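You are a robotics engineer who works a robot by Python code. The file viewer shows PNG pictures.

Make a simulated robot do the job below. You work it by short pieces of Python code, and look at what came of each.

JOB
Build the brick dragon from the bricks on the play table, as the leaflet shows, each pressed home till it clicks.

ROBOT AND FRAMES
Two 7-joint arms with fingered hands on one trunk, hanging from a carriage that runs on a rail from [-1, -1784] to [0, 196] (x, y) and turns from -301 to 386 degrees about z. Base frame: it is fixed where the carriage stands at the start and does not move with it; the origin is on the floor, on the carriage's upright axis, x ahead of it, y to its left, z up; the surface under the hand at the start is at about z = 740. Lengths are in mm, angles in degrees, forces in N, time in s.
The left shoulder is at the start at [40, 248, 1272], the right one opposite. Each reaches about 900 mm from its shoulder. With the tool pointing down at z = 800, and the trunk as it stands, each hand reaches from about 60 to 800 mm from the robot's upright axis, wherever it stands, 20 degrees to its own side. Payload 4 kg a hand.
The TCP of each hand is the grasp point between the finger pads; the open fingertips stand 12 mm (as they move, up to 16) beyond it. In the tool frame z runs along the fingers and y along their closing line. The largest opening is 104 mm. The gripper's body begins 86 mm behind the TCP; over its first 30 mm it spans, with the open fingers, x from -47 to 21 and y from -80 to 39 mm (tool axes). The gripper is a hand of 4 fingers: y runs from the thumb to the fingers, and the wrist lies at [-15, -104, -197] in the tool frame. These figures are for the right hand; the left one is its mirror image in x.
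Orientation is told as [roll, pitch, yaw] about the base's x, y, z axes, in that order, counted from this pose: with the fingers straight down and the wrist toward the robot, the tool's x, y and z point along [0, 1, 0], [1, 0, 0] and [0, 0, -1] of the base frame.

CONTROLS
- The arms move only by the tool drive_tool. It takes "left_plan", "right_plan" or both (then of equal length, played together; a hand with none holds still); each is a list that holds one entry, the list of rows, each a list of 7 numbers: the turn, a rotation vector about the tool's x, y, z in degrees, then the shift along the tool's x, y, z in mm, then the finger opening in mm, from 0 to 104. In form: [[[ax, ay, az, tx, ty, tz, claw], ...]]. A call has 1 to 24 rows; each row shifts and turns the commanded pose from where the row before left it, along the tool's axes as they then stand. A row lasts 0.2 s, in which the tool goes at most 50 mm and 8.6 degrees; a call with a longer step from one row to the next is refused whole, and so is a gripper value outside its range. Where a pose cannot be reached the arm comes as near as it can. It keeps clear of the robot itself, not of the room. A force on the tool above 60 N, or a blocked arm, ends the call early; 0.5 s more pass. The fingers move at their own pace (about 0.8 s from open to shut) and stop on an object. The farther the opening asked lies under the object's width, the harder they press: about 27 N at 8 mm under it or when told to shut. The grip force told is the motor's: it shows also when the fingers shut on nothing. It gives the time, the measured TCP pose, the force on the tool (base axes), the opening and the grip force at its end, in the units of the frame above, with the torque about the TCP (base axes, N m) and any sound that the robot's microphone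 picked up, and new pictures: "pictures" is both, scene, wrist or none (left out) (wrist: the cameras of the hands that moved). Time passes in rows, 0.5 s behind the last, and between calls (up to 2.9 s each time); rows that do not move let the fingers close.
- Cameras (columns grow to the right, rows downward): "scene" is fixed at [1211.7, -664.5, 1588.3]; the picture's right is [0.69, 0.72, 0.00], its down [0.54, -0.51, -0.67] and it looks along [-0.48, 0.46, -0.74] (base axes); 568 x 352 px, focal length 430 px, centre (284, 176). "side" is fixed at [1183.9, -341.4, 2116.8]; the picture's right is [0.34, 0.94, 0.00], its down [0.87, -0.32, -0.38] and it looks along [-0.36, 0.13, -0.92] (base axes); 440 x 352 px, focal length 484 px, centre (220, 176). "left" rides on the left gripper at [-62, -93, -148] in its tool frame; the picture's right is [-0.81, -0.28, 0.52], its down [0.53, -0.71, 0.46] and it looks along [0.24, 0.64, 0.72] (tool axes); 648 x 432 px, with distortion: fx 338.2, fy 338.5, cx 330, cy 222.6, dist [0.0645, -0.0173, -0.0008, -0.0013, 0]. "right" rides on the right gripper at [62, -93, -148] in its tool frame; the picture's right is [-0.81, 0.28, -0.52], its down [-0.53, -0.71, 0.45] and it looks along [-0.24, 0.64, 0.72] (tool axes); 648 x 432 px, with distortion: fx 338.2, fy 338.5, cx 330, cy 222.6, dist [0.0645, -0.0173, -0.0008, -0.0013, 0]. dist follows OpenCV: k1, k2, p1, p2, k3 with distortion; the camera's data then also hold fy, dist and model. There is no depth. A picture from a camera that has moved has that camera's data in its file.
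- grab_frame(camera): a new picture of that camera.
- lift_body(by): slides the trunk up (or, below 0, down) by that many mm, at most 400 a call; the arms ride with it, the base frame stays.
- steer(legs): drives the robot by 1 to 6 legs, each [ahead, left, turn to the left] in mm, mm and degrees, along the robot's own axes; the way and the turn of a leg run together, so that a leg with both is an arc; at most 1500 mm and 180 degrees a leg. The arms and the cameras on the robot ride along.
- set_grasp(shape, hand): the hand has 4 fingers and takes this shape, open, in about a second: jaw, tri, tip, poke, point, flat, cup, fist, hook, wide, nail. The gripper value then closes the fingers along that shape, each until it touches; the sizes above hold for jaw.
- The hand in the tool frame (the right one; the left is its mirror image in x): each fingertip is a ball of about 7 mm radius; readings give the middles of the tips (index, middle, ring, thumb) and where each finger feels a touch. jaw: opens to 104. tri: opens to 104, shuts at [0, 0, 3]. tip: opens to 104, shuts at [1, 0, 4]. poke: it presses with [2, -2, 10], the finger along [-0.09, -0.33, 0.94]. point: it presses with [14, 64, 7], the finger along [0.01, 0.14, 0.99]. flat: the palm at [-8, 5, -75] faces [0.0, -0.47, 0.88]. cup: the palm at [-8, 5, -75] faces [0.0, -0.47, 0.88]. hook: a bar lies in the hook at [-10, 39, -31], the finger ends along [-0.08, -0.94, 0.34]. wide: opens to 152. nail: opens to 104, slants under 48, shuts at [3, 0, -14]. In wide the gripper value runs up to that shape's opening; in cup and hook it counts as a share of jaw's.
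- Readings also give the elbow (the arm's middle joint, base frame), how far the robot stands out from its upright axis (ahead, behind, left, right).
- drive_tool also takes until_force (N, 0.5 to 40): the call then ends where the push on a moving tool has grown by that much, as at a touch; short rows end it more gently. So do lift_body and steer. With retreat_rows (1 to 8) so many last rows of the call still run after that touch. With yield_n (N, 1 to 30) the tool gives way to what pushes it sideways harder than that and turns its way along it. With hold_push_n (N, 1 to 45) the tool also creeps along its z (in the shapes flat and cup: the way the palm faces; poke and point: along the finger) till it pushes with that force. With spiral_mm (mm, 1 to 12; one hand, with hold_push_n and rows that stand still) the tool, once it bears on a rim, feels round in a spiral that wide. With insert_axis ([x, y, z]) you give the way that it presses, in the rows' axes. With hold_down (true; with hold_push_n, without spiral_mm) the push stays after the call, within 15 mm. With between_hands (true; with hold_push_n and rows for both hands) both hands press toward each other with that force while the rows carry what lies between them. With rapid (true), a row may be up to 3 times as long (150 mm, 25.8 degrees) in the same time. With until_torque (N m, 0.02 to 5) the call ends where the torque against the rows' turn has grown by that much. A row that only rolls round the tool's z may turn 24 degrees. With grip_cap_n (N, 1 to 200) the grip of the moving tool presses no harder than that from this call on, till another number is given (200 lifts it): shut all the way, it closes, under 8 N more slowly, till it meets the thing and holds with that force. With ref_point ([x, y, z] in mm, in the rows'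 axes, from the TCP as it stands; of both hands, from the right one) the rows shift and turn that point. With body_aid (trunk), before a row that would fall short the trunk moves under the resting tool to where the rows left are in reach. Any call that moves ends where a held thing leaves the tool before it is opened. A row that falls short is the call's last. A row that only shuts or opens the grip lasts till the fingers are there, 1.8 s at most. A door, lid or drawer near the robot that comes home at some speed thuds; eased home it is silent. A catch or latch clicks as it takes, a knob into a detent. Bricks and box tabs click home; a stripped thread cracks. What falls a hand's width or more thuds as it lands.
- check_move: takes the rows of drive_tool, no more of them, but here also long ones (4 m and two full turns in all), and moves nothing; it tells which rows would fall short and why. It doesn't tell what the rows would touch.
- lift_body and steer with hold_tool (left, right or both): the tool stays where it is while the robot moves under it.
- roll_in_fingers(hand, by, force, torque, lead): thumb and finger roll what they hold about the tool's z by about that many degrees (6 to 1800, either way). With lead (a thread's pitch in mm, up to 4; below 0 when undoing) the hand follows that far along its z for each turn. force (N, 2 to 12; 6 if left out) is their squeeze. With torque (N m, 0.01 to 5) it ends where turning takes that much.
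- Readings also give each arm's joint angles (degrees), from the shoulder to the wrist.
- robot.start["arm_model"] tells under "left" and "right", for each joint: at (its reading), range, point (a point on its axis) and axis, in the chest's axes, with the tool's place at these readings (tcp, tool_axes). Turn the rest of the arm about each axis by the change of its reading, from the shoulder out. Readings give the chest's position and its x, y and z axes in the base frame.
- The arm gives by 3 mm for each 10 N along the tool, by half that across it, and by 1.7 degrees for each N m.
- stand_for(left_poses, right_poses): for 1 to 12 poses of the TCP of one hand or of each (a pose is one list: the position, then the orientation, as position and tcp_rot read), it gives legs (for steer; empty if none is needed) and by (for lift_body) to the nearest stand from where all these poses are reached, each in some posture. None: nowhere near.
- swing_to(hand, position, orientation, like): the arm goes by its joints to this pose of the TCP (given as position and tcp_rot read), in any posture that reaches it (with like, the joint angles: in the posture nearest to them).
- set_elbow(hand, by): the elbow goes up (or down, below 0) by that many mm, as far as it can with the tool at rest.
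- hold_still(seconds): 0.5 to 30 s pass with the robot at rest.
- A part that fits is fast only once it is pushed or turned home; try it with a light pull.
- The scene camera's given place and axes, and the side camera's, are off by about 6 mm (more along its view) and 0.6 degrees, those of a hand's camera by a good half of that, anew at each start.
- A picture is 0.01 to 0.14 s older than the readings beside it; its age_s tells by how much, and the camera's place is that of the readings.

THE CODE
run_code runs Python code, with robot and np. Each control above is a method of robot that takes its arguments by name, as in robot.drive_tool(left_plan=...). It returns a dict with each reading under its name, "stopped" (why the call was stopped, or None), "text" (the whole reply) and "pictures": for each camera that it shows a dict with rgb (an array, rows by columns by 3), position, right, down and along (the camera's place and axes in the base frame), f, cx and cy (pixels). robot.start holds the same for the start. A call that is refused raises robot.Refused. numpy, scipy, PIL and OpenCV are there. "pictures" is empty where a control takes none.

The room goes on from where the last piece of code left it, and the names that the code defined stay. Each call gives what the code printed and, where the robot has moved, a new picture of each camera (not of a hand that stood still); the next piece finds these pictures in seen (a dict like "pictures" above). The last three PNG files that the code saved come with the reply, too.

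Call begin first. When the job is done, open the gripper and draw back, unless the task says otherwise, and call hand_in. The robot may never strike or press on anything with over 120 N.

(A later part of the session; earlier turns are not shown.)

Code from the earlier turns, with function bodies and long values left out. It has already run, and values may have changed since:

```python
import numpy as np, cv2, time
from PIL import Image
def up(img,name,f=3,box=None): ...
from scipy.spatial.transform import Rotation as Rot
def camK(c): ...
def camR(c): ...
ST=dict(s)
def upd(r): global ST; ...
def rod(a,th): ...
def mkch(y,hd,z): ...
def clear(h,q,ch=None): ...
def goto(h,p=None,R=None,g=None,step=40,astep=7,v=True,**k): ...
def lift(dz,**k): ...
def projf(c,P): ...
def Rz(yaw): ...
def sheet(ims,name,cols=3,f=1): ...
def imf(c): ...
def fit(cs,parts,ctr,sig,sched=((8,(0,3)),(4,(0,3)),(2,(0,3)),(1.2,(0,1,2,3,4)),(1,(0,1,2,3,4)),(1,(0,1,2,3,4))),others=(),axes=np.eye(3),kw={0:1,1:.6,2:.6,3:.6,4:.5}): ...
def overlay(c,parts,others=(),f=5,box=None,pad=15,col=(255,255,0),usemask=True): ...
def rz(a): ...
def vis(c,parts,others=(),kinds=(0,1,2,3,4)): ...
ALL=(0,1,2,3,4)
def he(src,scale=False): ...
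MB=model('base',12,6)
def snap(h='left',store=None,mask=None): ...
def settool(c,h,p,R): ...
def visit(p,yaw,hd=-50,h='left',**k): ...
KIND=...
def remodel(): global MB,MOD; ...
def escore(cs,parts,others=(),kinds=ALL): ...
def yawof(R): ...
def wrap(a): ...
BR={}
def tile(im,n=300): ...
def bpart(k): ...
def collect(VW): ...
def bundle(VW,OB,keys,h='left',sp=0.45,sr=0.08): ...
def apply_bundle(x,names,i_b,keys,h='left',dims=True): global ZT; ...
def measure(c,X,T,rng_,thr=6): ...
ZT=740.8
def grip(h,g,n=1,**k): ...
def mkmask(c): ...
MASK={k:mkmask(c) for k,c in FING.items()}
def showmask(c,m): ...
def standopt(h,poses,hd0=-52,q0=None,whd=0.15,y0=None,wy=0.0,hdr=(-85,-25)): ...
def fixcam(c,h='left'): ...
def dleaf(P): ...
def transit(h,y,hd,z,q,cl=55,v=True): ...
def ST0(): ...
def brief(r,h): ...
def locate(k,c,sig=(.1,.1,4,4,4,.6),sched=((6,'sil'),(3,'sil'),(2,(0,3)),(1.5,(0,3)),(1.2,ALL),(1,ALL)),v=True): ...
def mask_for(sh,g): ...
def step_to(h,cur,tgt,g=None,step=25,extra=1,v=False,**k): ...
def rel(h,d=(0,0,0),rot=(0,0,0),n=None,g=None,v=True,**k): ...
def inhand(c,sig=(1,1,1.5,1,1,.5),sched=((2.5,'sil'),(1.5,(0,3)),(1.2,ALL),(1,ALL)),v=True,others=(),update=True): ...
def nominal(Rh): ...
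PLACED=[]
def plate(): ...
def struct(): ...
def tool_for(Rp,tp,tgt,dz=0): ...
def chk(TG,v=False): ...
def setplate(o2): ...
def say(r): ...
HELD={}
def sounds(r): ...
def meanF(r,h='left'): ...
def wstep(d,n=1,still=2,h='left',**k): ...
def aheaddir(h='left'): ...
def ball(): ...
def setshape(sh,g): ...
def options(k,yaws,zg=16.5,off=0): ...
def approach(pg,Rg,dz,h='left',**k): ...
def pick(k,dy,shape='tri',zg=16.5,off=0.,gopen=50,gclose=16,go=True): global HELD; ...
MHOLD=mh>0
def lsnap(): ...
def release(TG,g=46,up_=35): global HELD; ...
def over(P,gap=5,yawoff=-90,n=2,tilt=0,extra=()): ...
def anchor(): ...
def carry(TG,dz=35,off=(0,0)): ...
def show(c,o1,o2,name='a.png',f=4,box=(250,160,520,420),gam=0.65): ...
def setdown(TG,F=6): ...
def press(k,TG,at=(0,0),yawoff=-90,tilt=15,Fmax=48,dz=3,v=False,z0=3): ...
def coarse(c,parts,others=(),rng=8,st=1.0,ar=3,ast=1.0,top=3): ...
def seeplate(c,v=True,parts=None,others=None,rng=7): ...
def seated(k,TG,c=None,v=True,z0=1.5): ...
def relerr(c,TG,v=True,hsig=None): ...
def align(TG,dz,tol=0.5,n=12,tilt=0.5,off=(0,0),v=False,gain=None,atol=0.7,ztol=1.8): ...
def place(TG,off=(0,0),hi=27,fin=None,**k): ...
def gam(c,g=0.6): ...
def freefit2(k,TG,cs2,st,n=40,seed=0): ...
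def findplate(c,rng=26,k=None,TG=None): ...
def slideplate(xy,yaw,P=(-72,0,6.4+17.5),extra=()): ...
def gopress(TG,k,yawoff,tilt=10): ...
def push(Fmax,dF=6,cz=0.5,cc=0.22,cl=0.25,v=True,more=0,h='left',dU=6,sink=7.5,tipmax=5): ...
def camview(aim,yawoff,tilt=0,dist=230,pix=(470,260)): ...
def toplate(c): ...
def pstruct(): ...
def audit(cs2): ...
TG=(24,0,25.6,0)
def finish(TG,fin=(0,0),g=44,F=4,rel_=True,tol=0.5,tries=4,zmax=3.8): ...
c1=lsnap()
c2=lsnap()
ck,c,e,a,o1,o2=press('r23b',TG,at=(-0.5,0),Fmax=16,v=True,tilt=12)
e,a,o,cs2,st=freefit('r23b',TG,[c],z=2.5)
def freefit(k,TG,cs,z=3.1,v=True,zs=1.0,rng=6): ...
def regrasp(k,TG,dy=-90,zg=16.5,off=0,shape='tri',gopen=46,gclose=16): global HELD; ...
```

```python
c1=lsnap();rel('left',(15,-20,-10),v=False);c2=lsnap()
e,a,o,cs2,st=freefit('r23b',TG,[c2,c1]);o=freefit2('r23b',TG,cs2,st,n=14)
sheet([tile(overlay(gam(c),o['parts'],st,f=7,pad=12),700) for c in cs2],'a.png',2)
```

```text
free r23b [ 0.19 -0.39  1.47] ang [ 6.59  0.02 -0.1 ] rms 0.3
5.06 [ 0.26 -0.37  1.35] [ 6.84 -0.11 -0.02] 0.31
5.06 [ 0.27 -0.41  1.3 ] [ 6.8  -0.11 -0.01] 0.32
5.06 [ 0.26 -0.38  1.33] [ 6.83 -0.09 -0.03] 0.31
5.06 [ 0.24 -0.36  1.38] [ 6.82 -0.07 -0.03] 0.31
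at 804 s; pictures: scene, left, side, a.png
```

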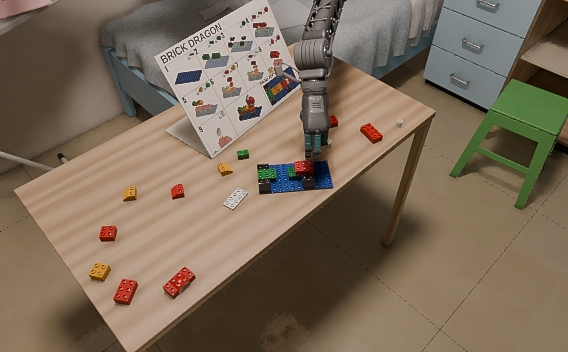

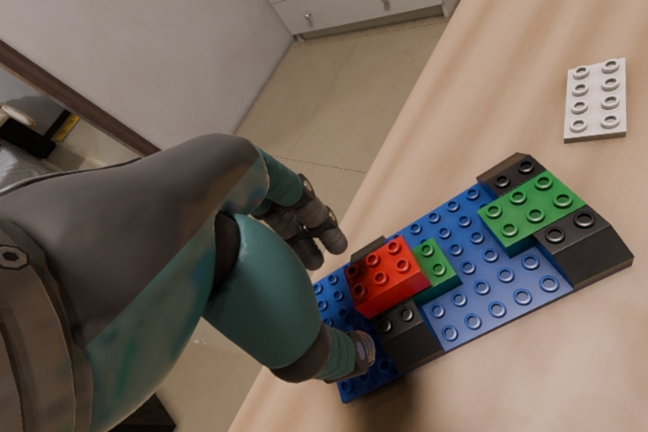

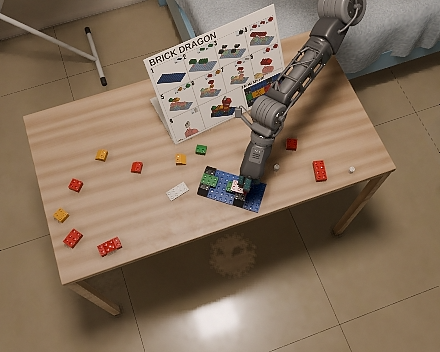

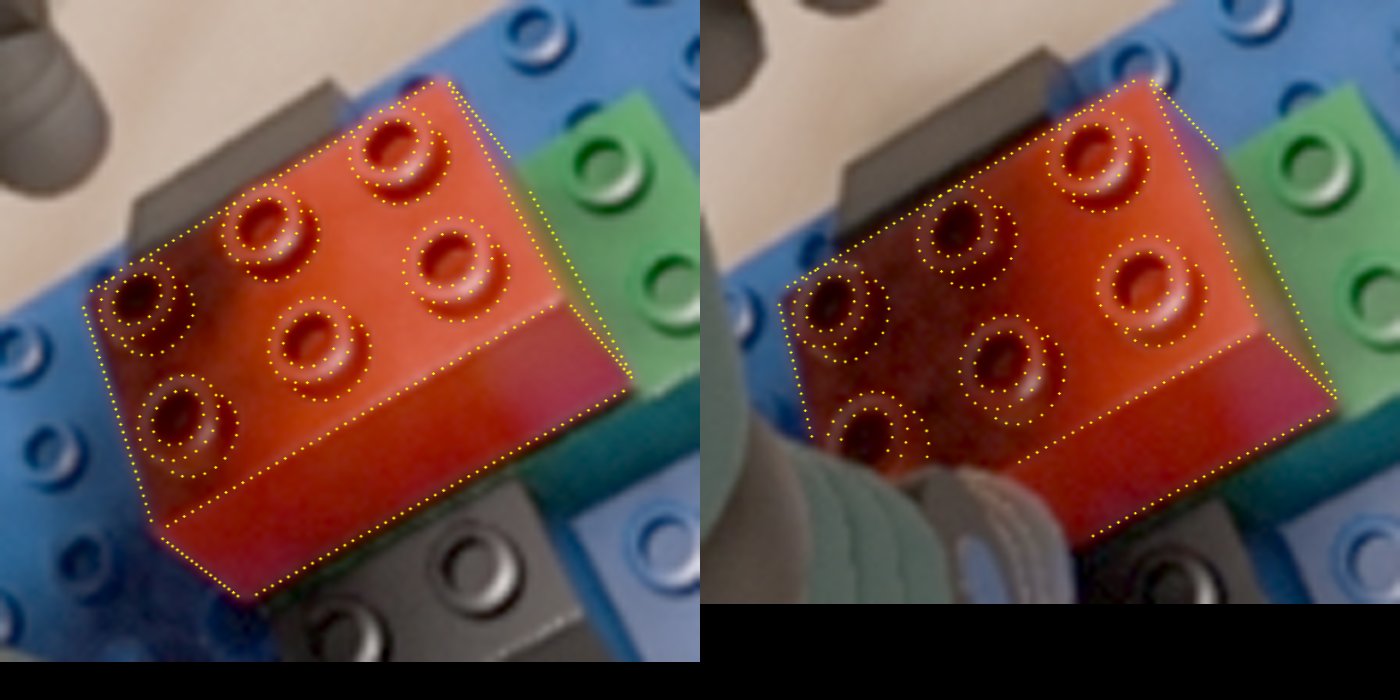

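```python
ck,c,e,a,o1,o2=press('r23b',TG,at=(0,0),Fmax=48,v=True,tilt=12,z0=1.5);show(c,o1,o2,'c.png')
```

```text
ball [ 0.08 -0.65 12.19] rms 0.43 clear [115.  76.]
   F [-0.56  0.34  5.65] moved [-1.4 -0.6 -1.9] tip [-2.0, -0.1, 2.6] [] 
   F [-0.91 -0.17  9.35] moved [-0.4  0.2 -0.3] tip [-2.0, -0.1, 2.6] [] 
   F [-1.39 -0.02 12.56] moved [ 0.4 -0.6 -0.1] tip [-2.0, -0.1, 2.6] [] 
   F [-0.76  1.06 15.36] moved [ 0.2  1.  -3.4] tip [-2.9, -1.1, 2.7] ['heard: click'] 
   F [-0.79  0.89 10.66] moved [-1.9  1.3 -3.6] tip [-2.5, -1.2, 3.3] [] 
   F [-2.07  0.54  8.08] moved [ 0.   0.  -1.7] tip [-1.9, 1.7, 4.4] [] 
   F [-0.9  -0.1   3.19] moved [-0.5 -0.2 -0.8] tip [-2.1, 2.3, 3.0] [] 
   F [ 0.26 -0.5   1.18] moved [-0.1  0.6 -0.2] tip [-1.7, 2.2, 4.0] [] 
  push: peak [-0.76  1.06 15.36] moved [ 0.2  1.  -3.4] end [-0.1  0.6 -0.2] heard ['heard: click'] 
  seated r23b [ 0.01 -0.01  0.22] ang [-0.15 -0.01 -0.13] n 420 rms 0.33 0.39 plate [ 696.78 -133.02  741.24] 52.22
at 819 s; pictures: scene, right, left, side, c.png
```

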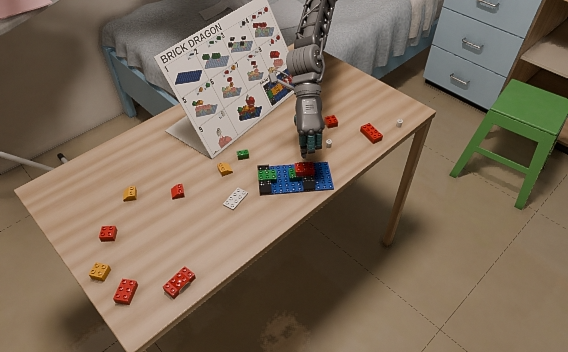

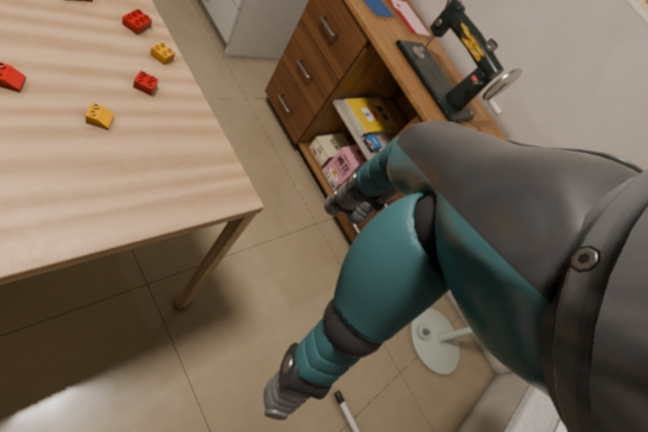

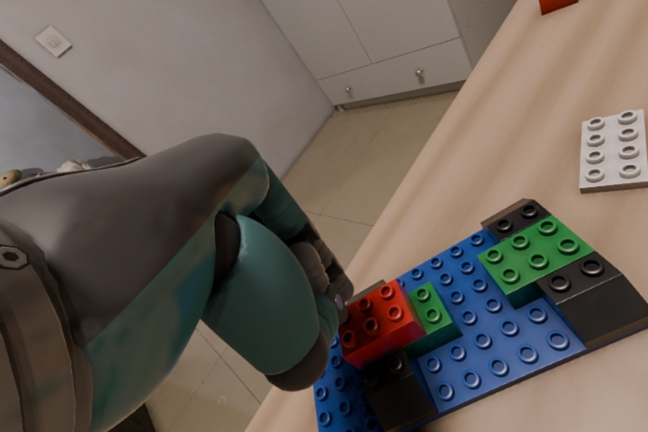

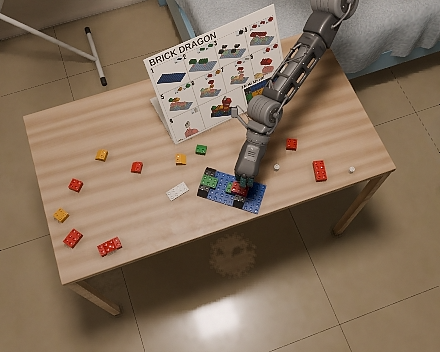

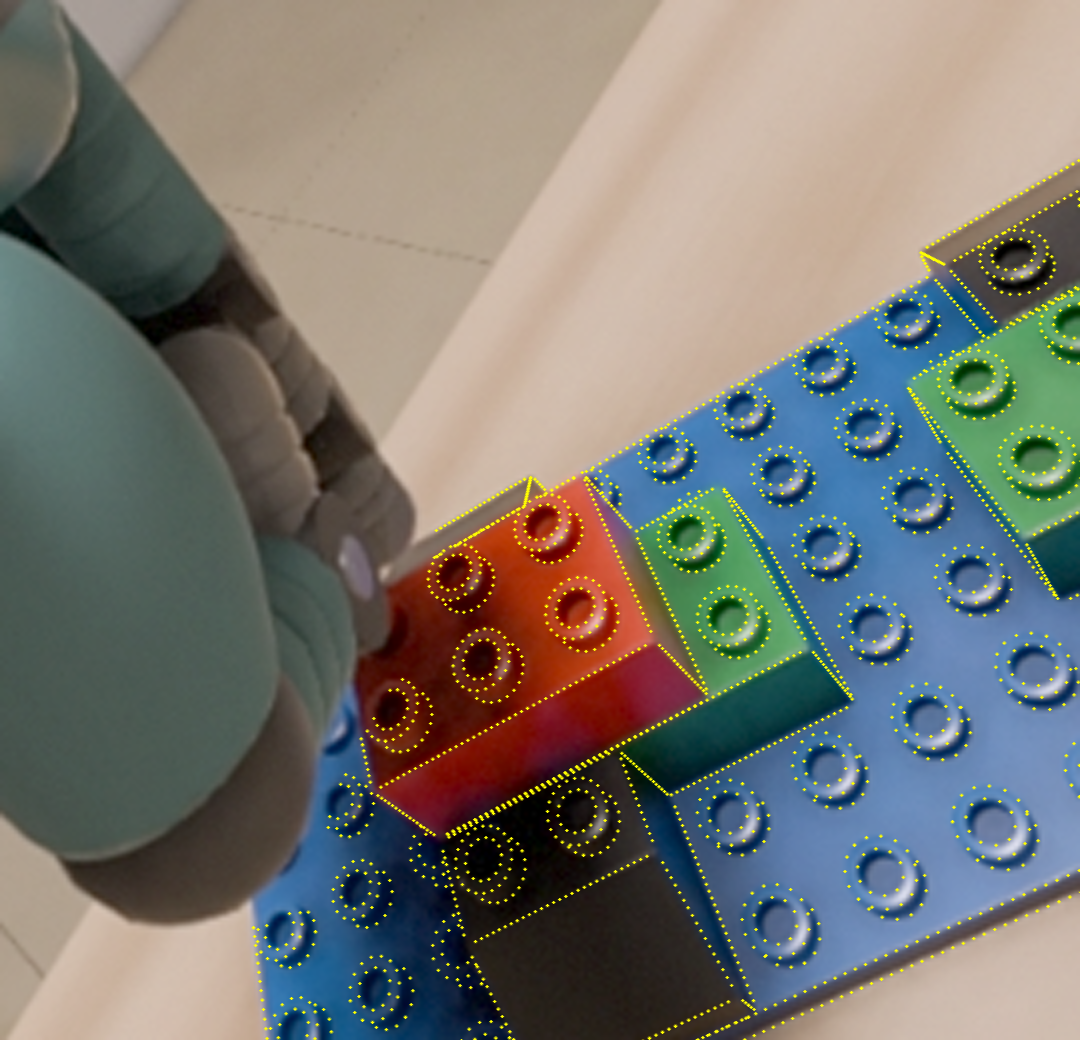

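```python
k='arch';approach(BR[k]['t']+[0,0,17],Rz(BR[k]['yaw']-90),45);setshape('tri',50)
rel('left',(25,-10,0),v=False);c=lsnap();o=locate(k,c)
_,R,t=o['parts'][0];im=overlay(gam(c),o['parts'],f=9,pad=10);X,_,_=vis(c,o['parts'])
# rectify the near side face
xs=np.arange(-36,36,.1);zs=np.arange(24,-4,-.1);XX,ZZ=np.meshgrid(xs,zs);sgn=np.sign((c['position']-t)@R[:,1])
uv=projf(c,np.c_[XX.ravel(),np.full(XX.size,15.8*sgn),ZZ.ravel()]@R.T+t).reshape(*XX.shape,2).astype(np.float32)
face=cv2.remap(gam(c)['rgb'],uv[...,0],uv[...,1],cv2.INTER_CUBIC)
for z in(0,5,10,15,19.2):face[int((24-z)*10),::6]=(255,255,0)
Image.fromarray(im).save('a.png');up(face,'b.png',1.5)
```

```text
rail [-1.2, -402.4, -53.4] None
[827.8] left p=[744.9, -527.1, 802.2] rot=[-0.2, 0.1, 7.6] F=[0.0, 0.3, 0.4] M=[-0.02, 0.04, 0.02] w=0.1 gf=0.2 stop=None
  q [ 15.9  39.6 -21.7  72.6   6.6 -66.5  77.1] want [ 16.  40. -22.  72.   7. -67.  78.] chest [-0.6, -403.9, 1330.0] -53.4 [67. 77.]
arch [ 742.49 -525.67  740.98] 97.66 x [ 0.02 -0.02 -0.13 -0.39  0.75  0.25] n 566 rms 0.31 in tool [-23.55   9.96  60.5 ]
at 831 s; pictures: scene, right, left, side, a.png, b.png
```

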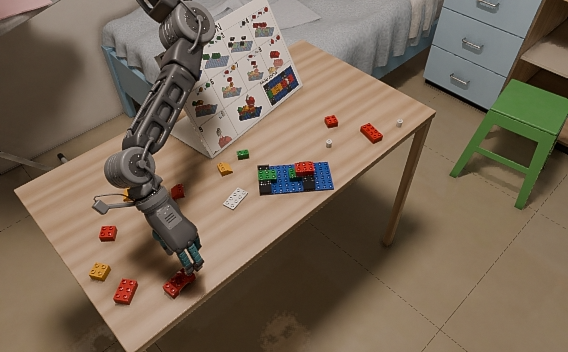

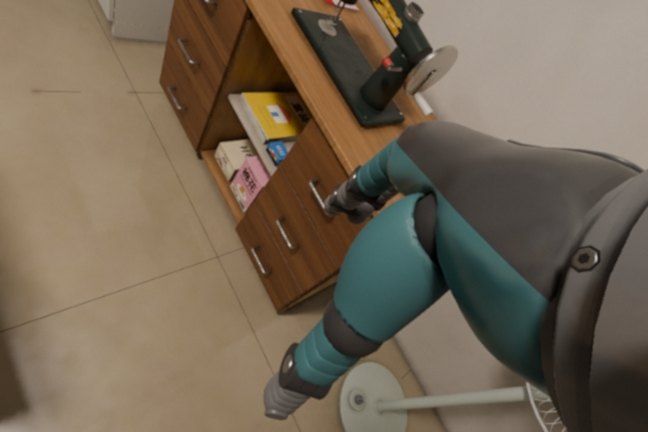

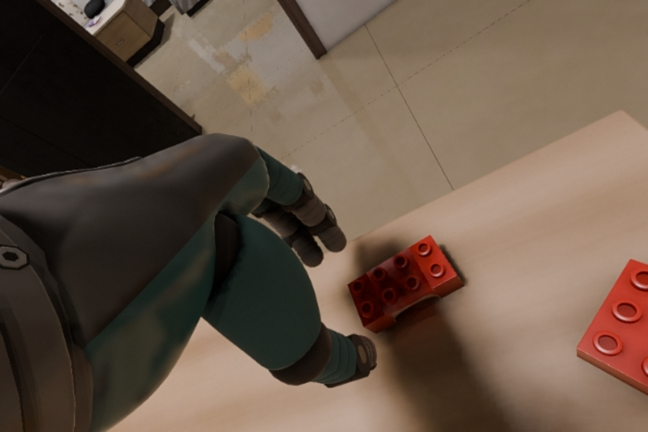

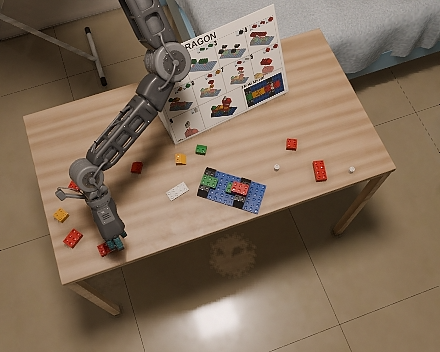

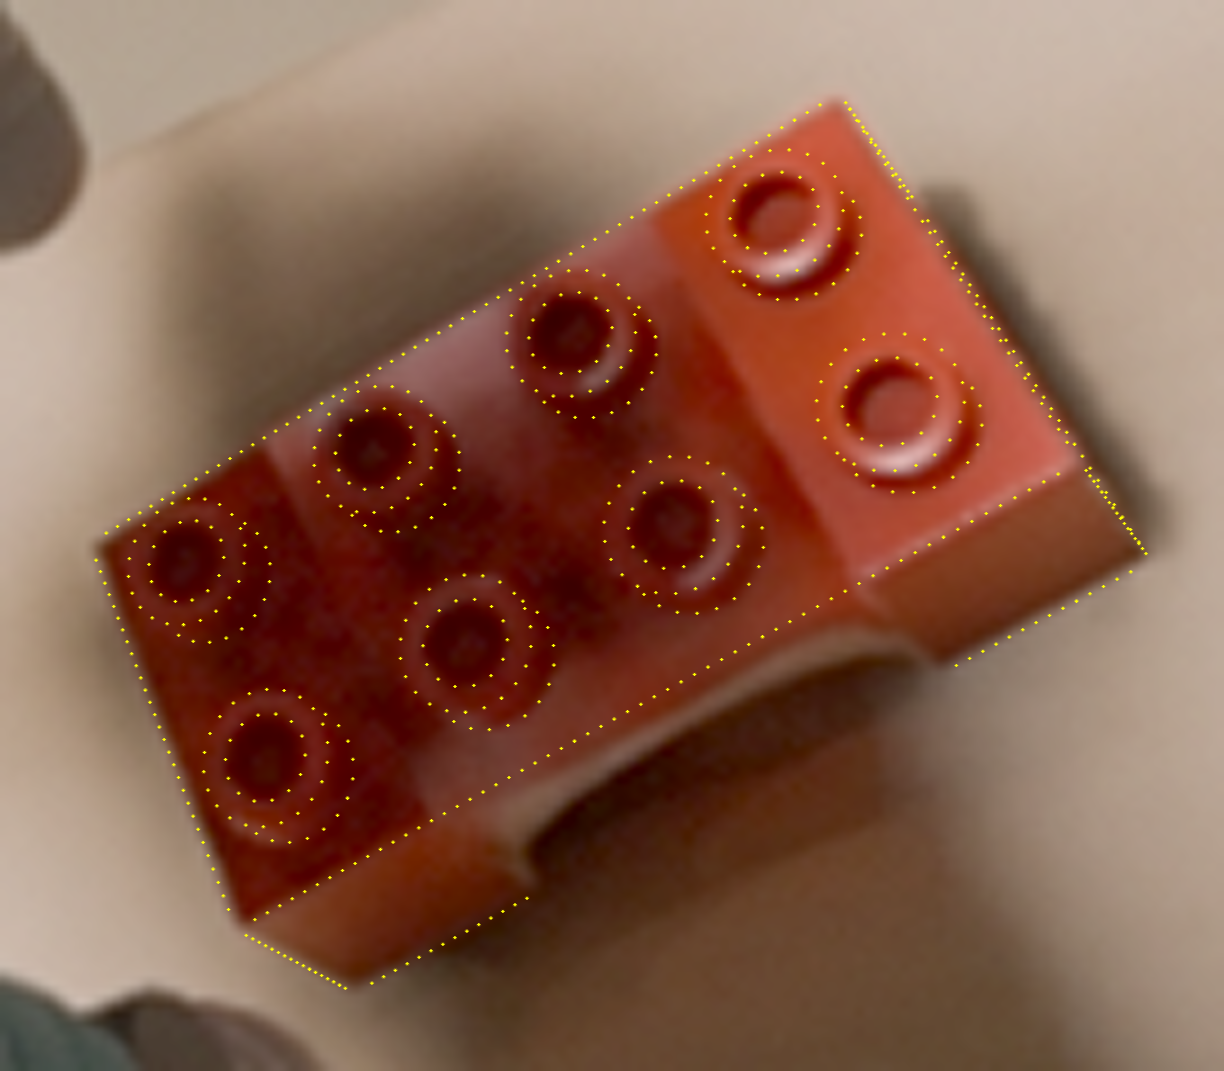

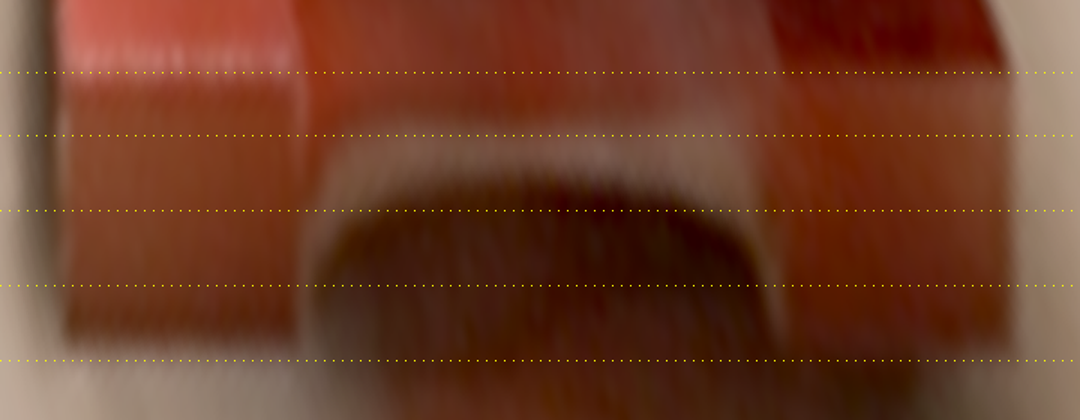

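```python
pick('arch',-90,zg=16,go=False)
assert abs(HELD['t'][2]-16)<2 and ST['left_gripper_width']>20
HELD['sig']=(1,.7,2,1.2,1,.25)
TG=(-32,0,25.6,0);place(TG,off=(-2.5,0))
```

```text
arch [ 742.49 -525.67  740.98] 97.67 x [ 0.02 -0.01  0.01  0.   -0.    0.24] n 570 rms 0.31 in tool [-23.55   9.96  60.51]
   to go [-0.17  0.31  7.68] rms 0.38
arch [ 742.53 -524.79  740.46] 97.73 x [ 0.02  0.    0.05 -0.78  0.61 -0.28] n 293 rms 0.39 in tool [-0.39  0.01 15.77]
  [836.1] z=756.7 F=[-0.3, 0.0, 0.3] M=[-0.03, 0.03, 0.01] w=15.1 gf=14.0 touch=[[-10.8, 21.5, -28.4], [12.7, 22.2, -11.6], [26.9, 15.4, -29.9], [-1.4, -6.3, -13.4]] []
 inhand [ 1.51 -0.08 15.76] dev [ 0.25 -0.12 -1.65] chg [ 0.03  0.05 -1.45  1.89 -0.1  -0.01] n 64 rms 0.7
  [837.2] z=791.0 F=[-0.4, 0.2, 0.5] M=[-0.01, 0.01, -0.01] w=13.9 gf=0.8 touch=None []
 inhand [ 1.21  0.22 15.74] dev [ 0.25 -0.09 -1.28] chg [ 0.    0.03  0.38 -0.3   0.29 -0.02] n 51 rms 0.58
Traceback (most recent call last):
  File "code81", line 3, in <module>
    assert abs(HELD['t'][2]-16)<2 and ST['left_gripper_width']>20
           ^^^^^^^^^^^^^^^^^^^^^^^^^^^^^^^^^^^^^^^^^^^^^^^^^^^^^^
AssertionError
at 837 s; pictures: scene, right, left, side, a.png
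```

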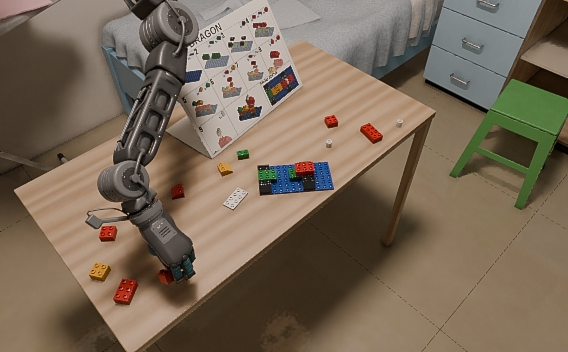

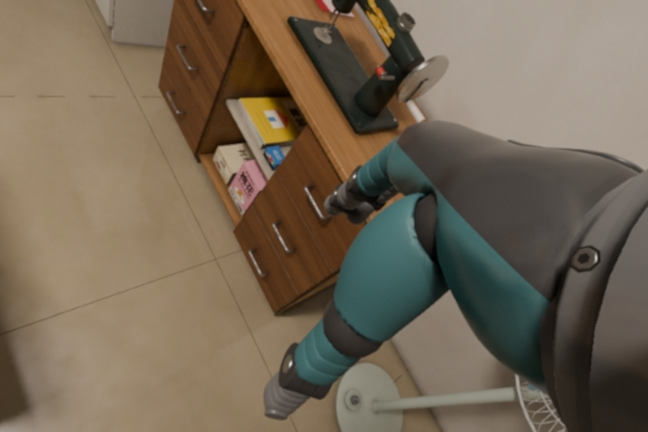

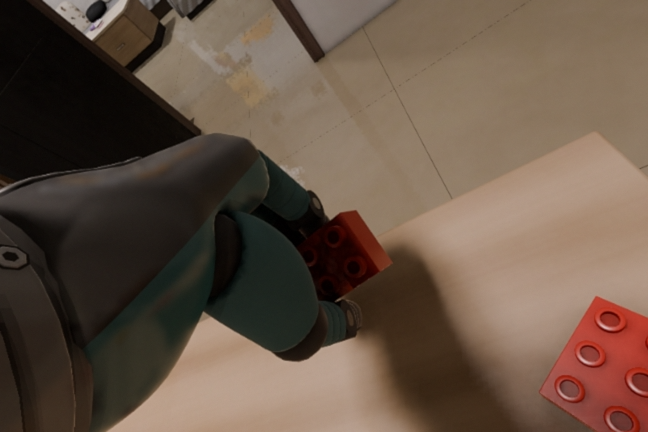

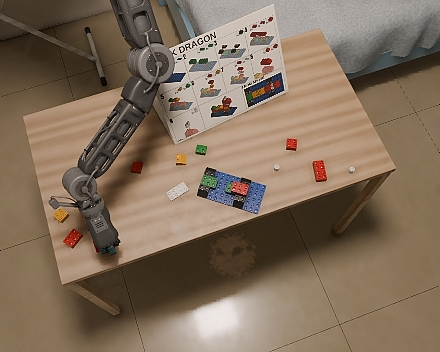

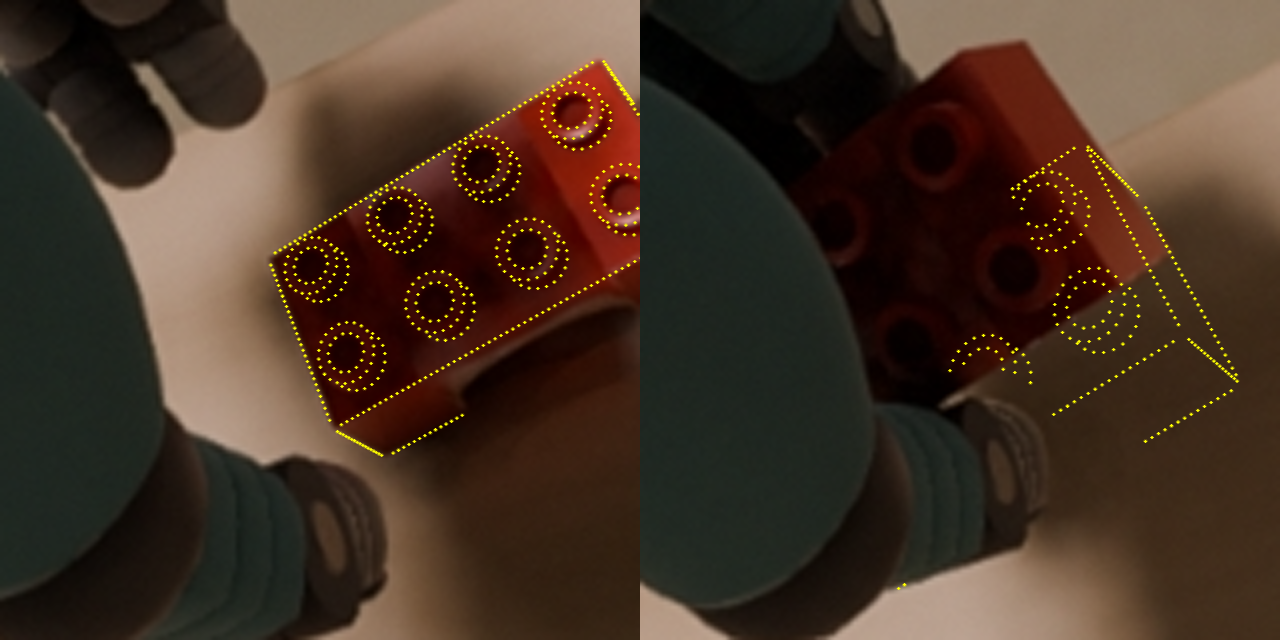

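```python
c=snap('left',mask=MASK['tri',16]&~(np.arange(648)[None,:]>298)|MHOLD&(np.arange(432)[:,None]>298));print(ST['left_fingertips'],ST['left_gripper_width'])
# stud centres and corners picked in the last picture (crop origin 260,200, scale 4)
px=lambda x,y:(260+(x-640)/4,200+y/4)
uv=np.array([px(932,150),px(1014,270),px(836,228),px(908,344),px(962,52),px(1027,41),px(1168,255),px(1118,285)])
P3=np.array([(-24,8,23.3),(-24,-8,23.3),(-8,8,23.3),(-8,-8,23.3),(-31.8,15.8,19.2),(-31.8,15.8,0),(-31.8,-15.8,0),(-31.8,-15.8,19.2)])
for sg in(1,-1):
    PP=P3*[1,sg,1];ok,rv,tv=cv2.solvePnP(PP,uv,camK(c),np.array(c['dist']),flags=cv2.SOLVEPNP_SQPNP);R=camR(c)@cv2.Rodrigues(rv)[0];t=c['position']+camR(c)@tv.ravel()
    print(sg,np.abs(projf(c,PP@R.T+t)-uv).max(),'tool t',c['tR'].T@(t-c['tp']),'up axis in tool',c['tR'].T@R[:,2],'long axis',c['tR'].T@R[:,0])
    if np.abs(projf(c,PP@R.T+t)-uv).max()<4:Image.fromarray(overlay(gam(c),[(MOD['arch'],R,t)],f=6,box=(260,190,420,350))).save('a.png')
```

```text
[[-9.5, 11.0, 3.9], [9.0, 12.8, 3.8], [25.5, -5.2, -59.7], [0.1, -14.2, 2.8]] 13.9
1 3.7624595873325006 tool t [-10.32 -16.41 -43.08] up axis in tool [0.54 0.56 0.63] long axis [ 0.84 -0.36 -0.4 ]
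-1 0.584418549779059 tool t [-2.21 10.05 -6.62] up axis in tool [ 0.19 -0.51 -0.84] long axis [0.98 0.06 0.19]
at 837 s; pictures: a.png
```

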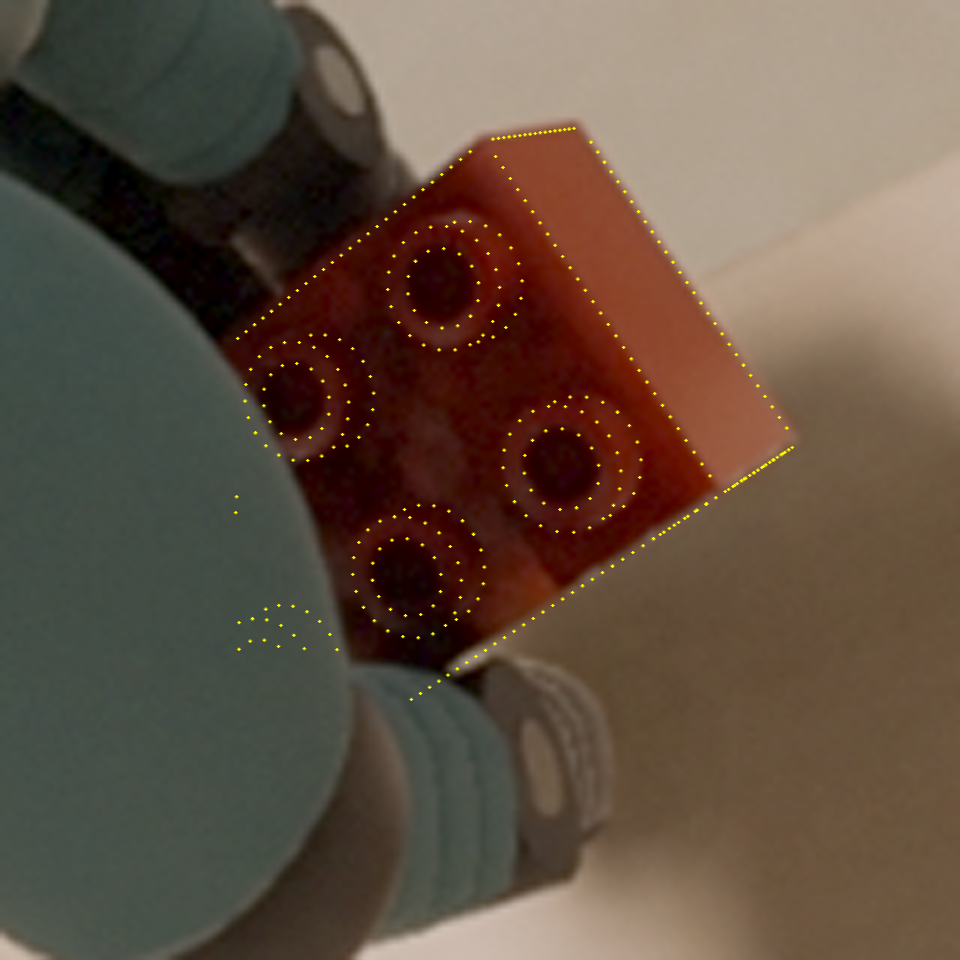

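```python
HELD={}
r=goto('left',(690,-500,775),step=6);
r=upd(robot.lift_body(by=-24.,until_force=2));say(r)
if r['stopped']:lift(1.0)
ims=[]
for g in(20,24,28,32,36,40,50):
    r=grip('left',g,2);print(g,r['left_gripper_width'],r['left_gripper_force'],r.get('left_touch'),r['left_wrist_force'],sounds(r),r['stopped']);ims.append(gam(snap('left'))['rgb'][180:380,260:460])
sheet(ims,'a.png',4,2)
```

```text
[839.7] left p=[688.3, -500.4, 776.1] rot=[0.1, -0.2, 7.5] F=[-0.2, 0.3, 0.1] M=[0.02, 0.02, -0.01] w=9.9 gf=0.3 stop=None left_touch=[[-14.9, 17.2, -20.6], [12.7, 24.6, -13.6], None, [-1.3, -10.8, -7.7]]
  [842.1] z=752.1 F=[0.4, -0.5, 0.2] M=[0.03, 0.01, -0.01] w=9.8 gf=0.4 touch=[[-15.5, 17.2, -20.1], [13.0, 24.6, -13.2], None, [-1.7, -14.0, 1.1]] ['stopped: the force on the tool changed by as much as was asked; the commanded pose is now the measured one']
20 19.3 0.1 None [0.2, -0.2, -0.6] [] None
24 23.2 0.1 None [0.8, -0.5, -0.7] [] None
28 26.4 0.1 None [0.7, -0.3, 0.1] [] None
32 30.5 0.0 None [0.4, -0.3, -0.3] [] None
36 34.2 0.0 None [-0.1, -0.2, -0.9] [] None
40 38.6 0.1 None [0.7, 0.1, -0.4] [] None
50 47.3 0.1 None [0.6, 0.5, -0.4] [] None
at 849 s; pictures: scene, right, left, side, a.png
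```

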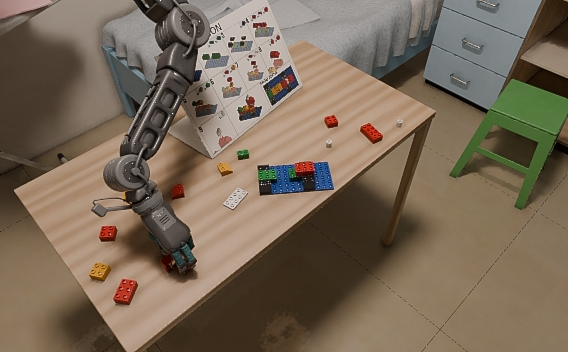

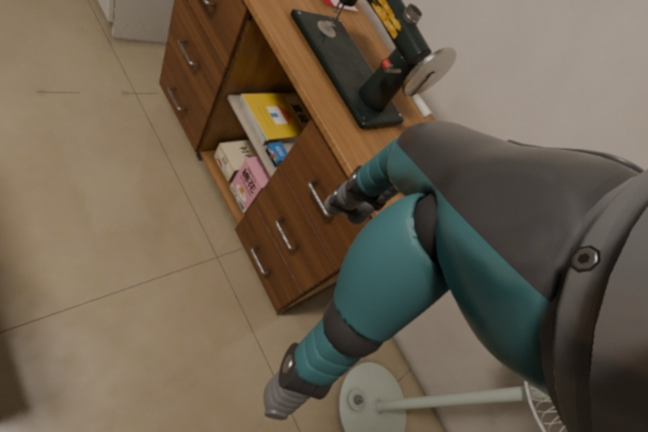

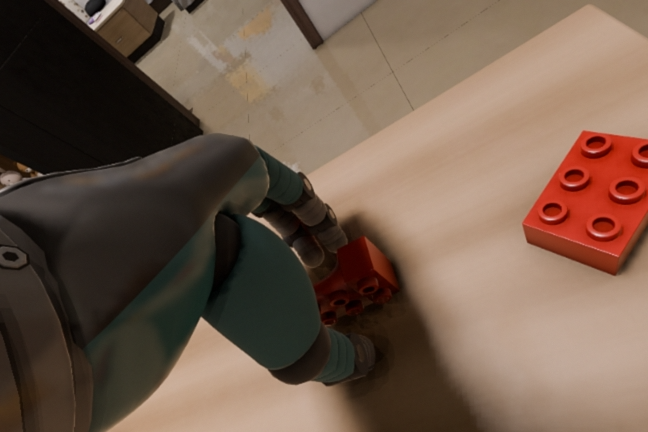

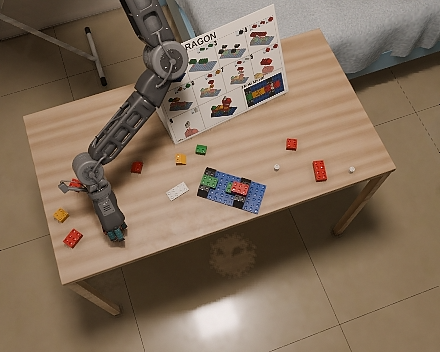

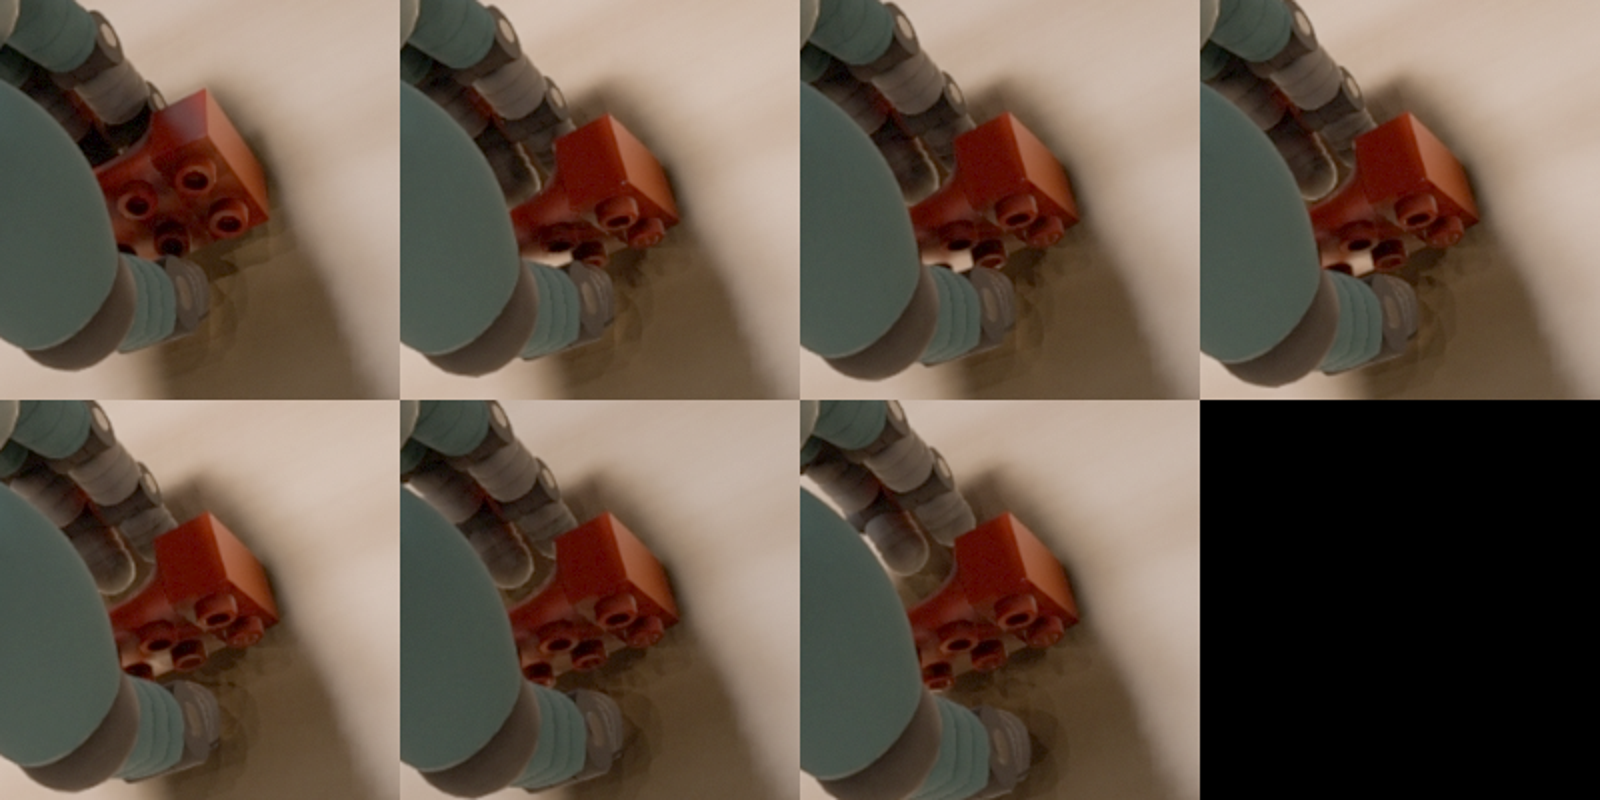

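```python
lift(45);rel('left',(25,-10,0),v=False);c=lsnap()
def sidepose(xy,yaw):
    R=rz(yaw)@rod([1,0,0],-np.pi/2)   # local z (studs) -> +y of the yawed frame
    return R,np.array([*xy,ZT+15.8])
best=None
for yaw in(85,92,99,106):
    R,t=sidepose((698,-500),yaw)
    for pp in coarse(c,[(MOD['arch'],R,t)],rng=12,ar=4,top=2):
        o=fit([c],pp,pp[0][2],(.1,.1,4,3,3,.6),sched=((3,'sil'),(2,(0,3)),(1.5,(0,3)),(1.2,ALL),(1,ALL)));e=escore([c],o['parts'])
        if best is None or e>best[0]:best=(e,o)
o=best[1];_,Ra,ta=o['parts'][0];print(ta,yawof(Ra),Ra[:,2],o['rms']);Image.fromarray(overlay(gam(c),o['parts'],f=7)).save('a.png')
ca=ta+Ra@[0,0,10.5]
for sg in(1,-1):
    ax=Ra[:,0];ax=np.array([ax[0],ax[1],0])/np.linalg.norm(ax[:2])
    for a0 in(35,45,55):
        Rg=rod(ax,np.radians(-a0))@Rz(yawof(Ra)+(0 if sg>0 else 180));pg=ca-Rg@[0,0,3.5]
        y,hd,z,qs,cst=standopt('left',[(pg,Rg),(pg+[0,0,45],Rg)]);print('pick',sg,a0,Rg[:,2],round(y),round(hd),round(z),qs[0].round(),round(cst,1),np.round(clear('left',qs[0],mkch(y,hd,z))))
print(rod(ax,np.pi/2)@Ra[:,2])
```

```text
[ 701.47 -497.3   756.51] 90.31167927513007 [-1.   -0.01 -0.  ] 0.37331065711324324
pick 1 35 [ 0.57  0.   -0.82] -850 -38 1366 [-12.  29.  11.  68. -22. -58. 147.] 7.1 [225.  19.]
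pick 1 45 [ 0.71  0.   -0.71] -804 -62 1408 [ -29.   53.  -30.   61.    1.  -58. -147.] 7.9 [226.  12.]
pick 1 55 [ 0.82  0.   -0.57] -815 -57 1385 [ -30.   46.  -17.   63.  -18.  -63. -147.] 5.2 [223.   5.]
pick -1 35 [ 0.57  0.   -0.82] -173 -58 1290 [ 23.  35. -34.  66.  17. -29. -15.] 4.2 [60. 32.]
pick -1 45 [ 0.71  0.   -0.71] -161 -59 1290 [ 23.  35. -39.  67.  -8. -29.   6.] 5.0 [60. 27.]
pick -1 55 [ 0.82  0.   -0.57] -157 -61 1290 [ 24.  39. -50.  67. -29. -34.  30.] 7.4 [60. 21.]
[-0. -0.  1.]
at 851 s; pictures: scene, right, left, side, a.png
```

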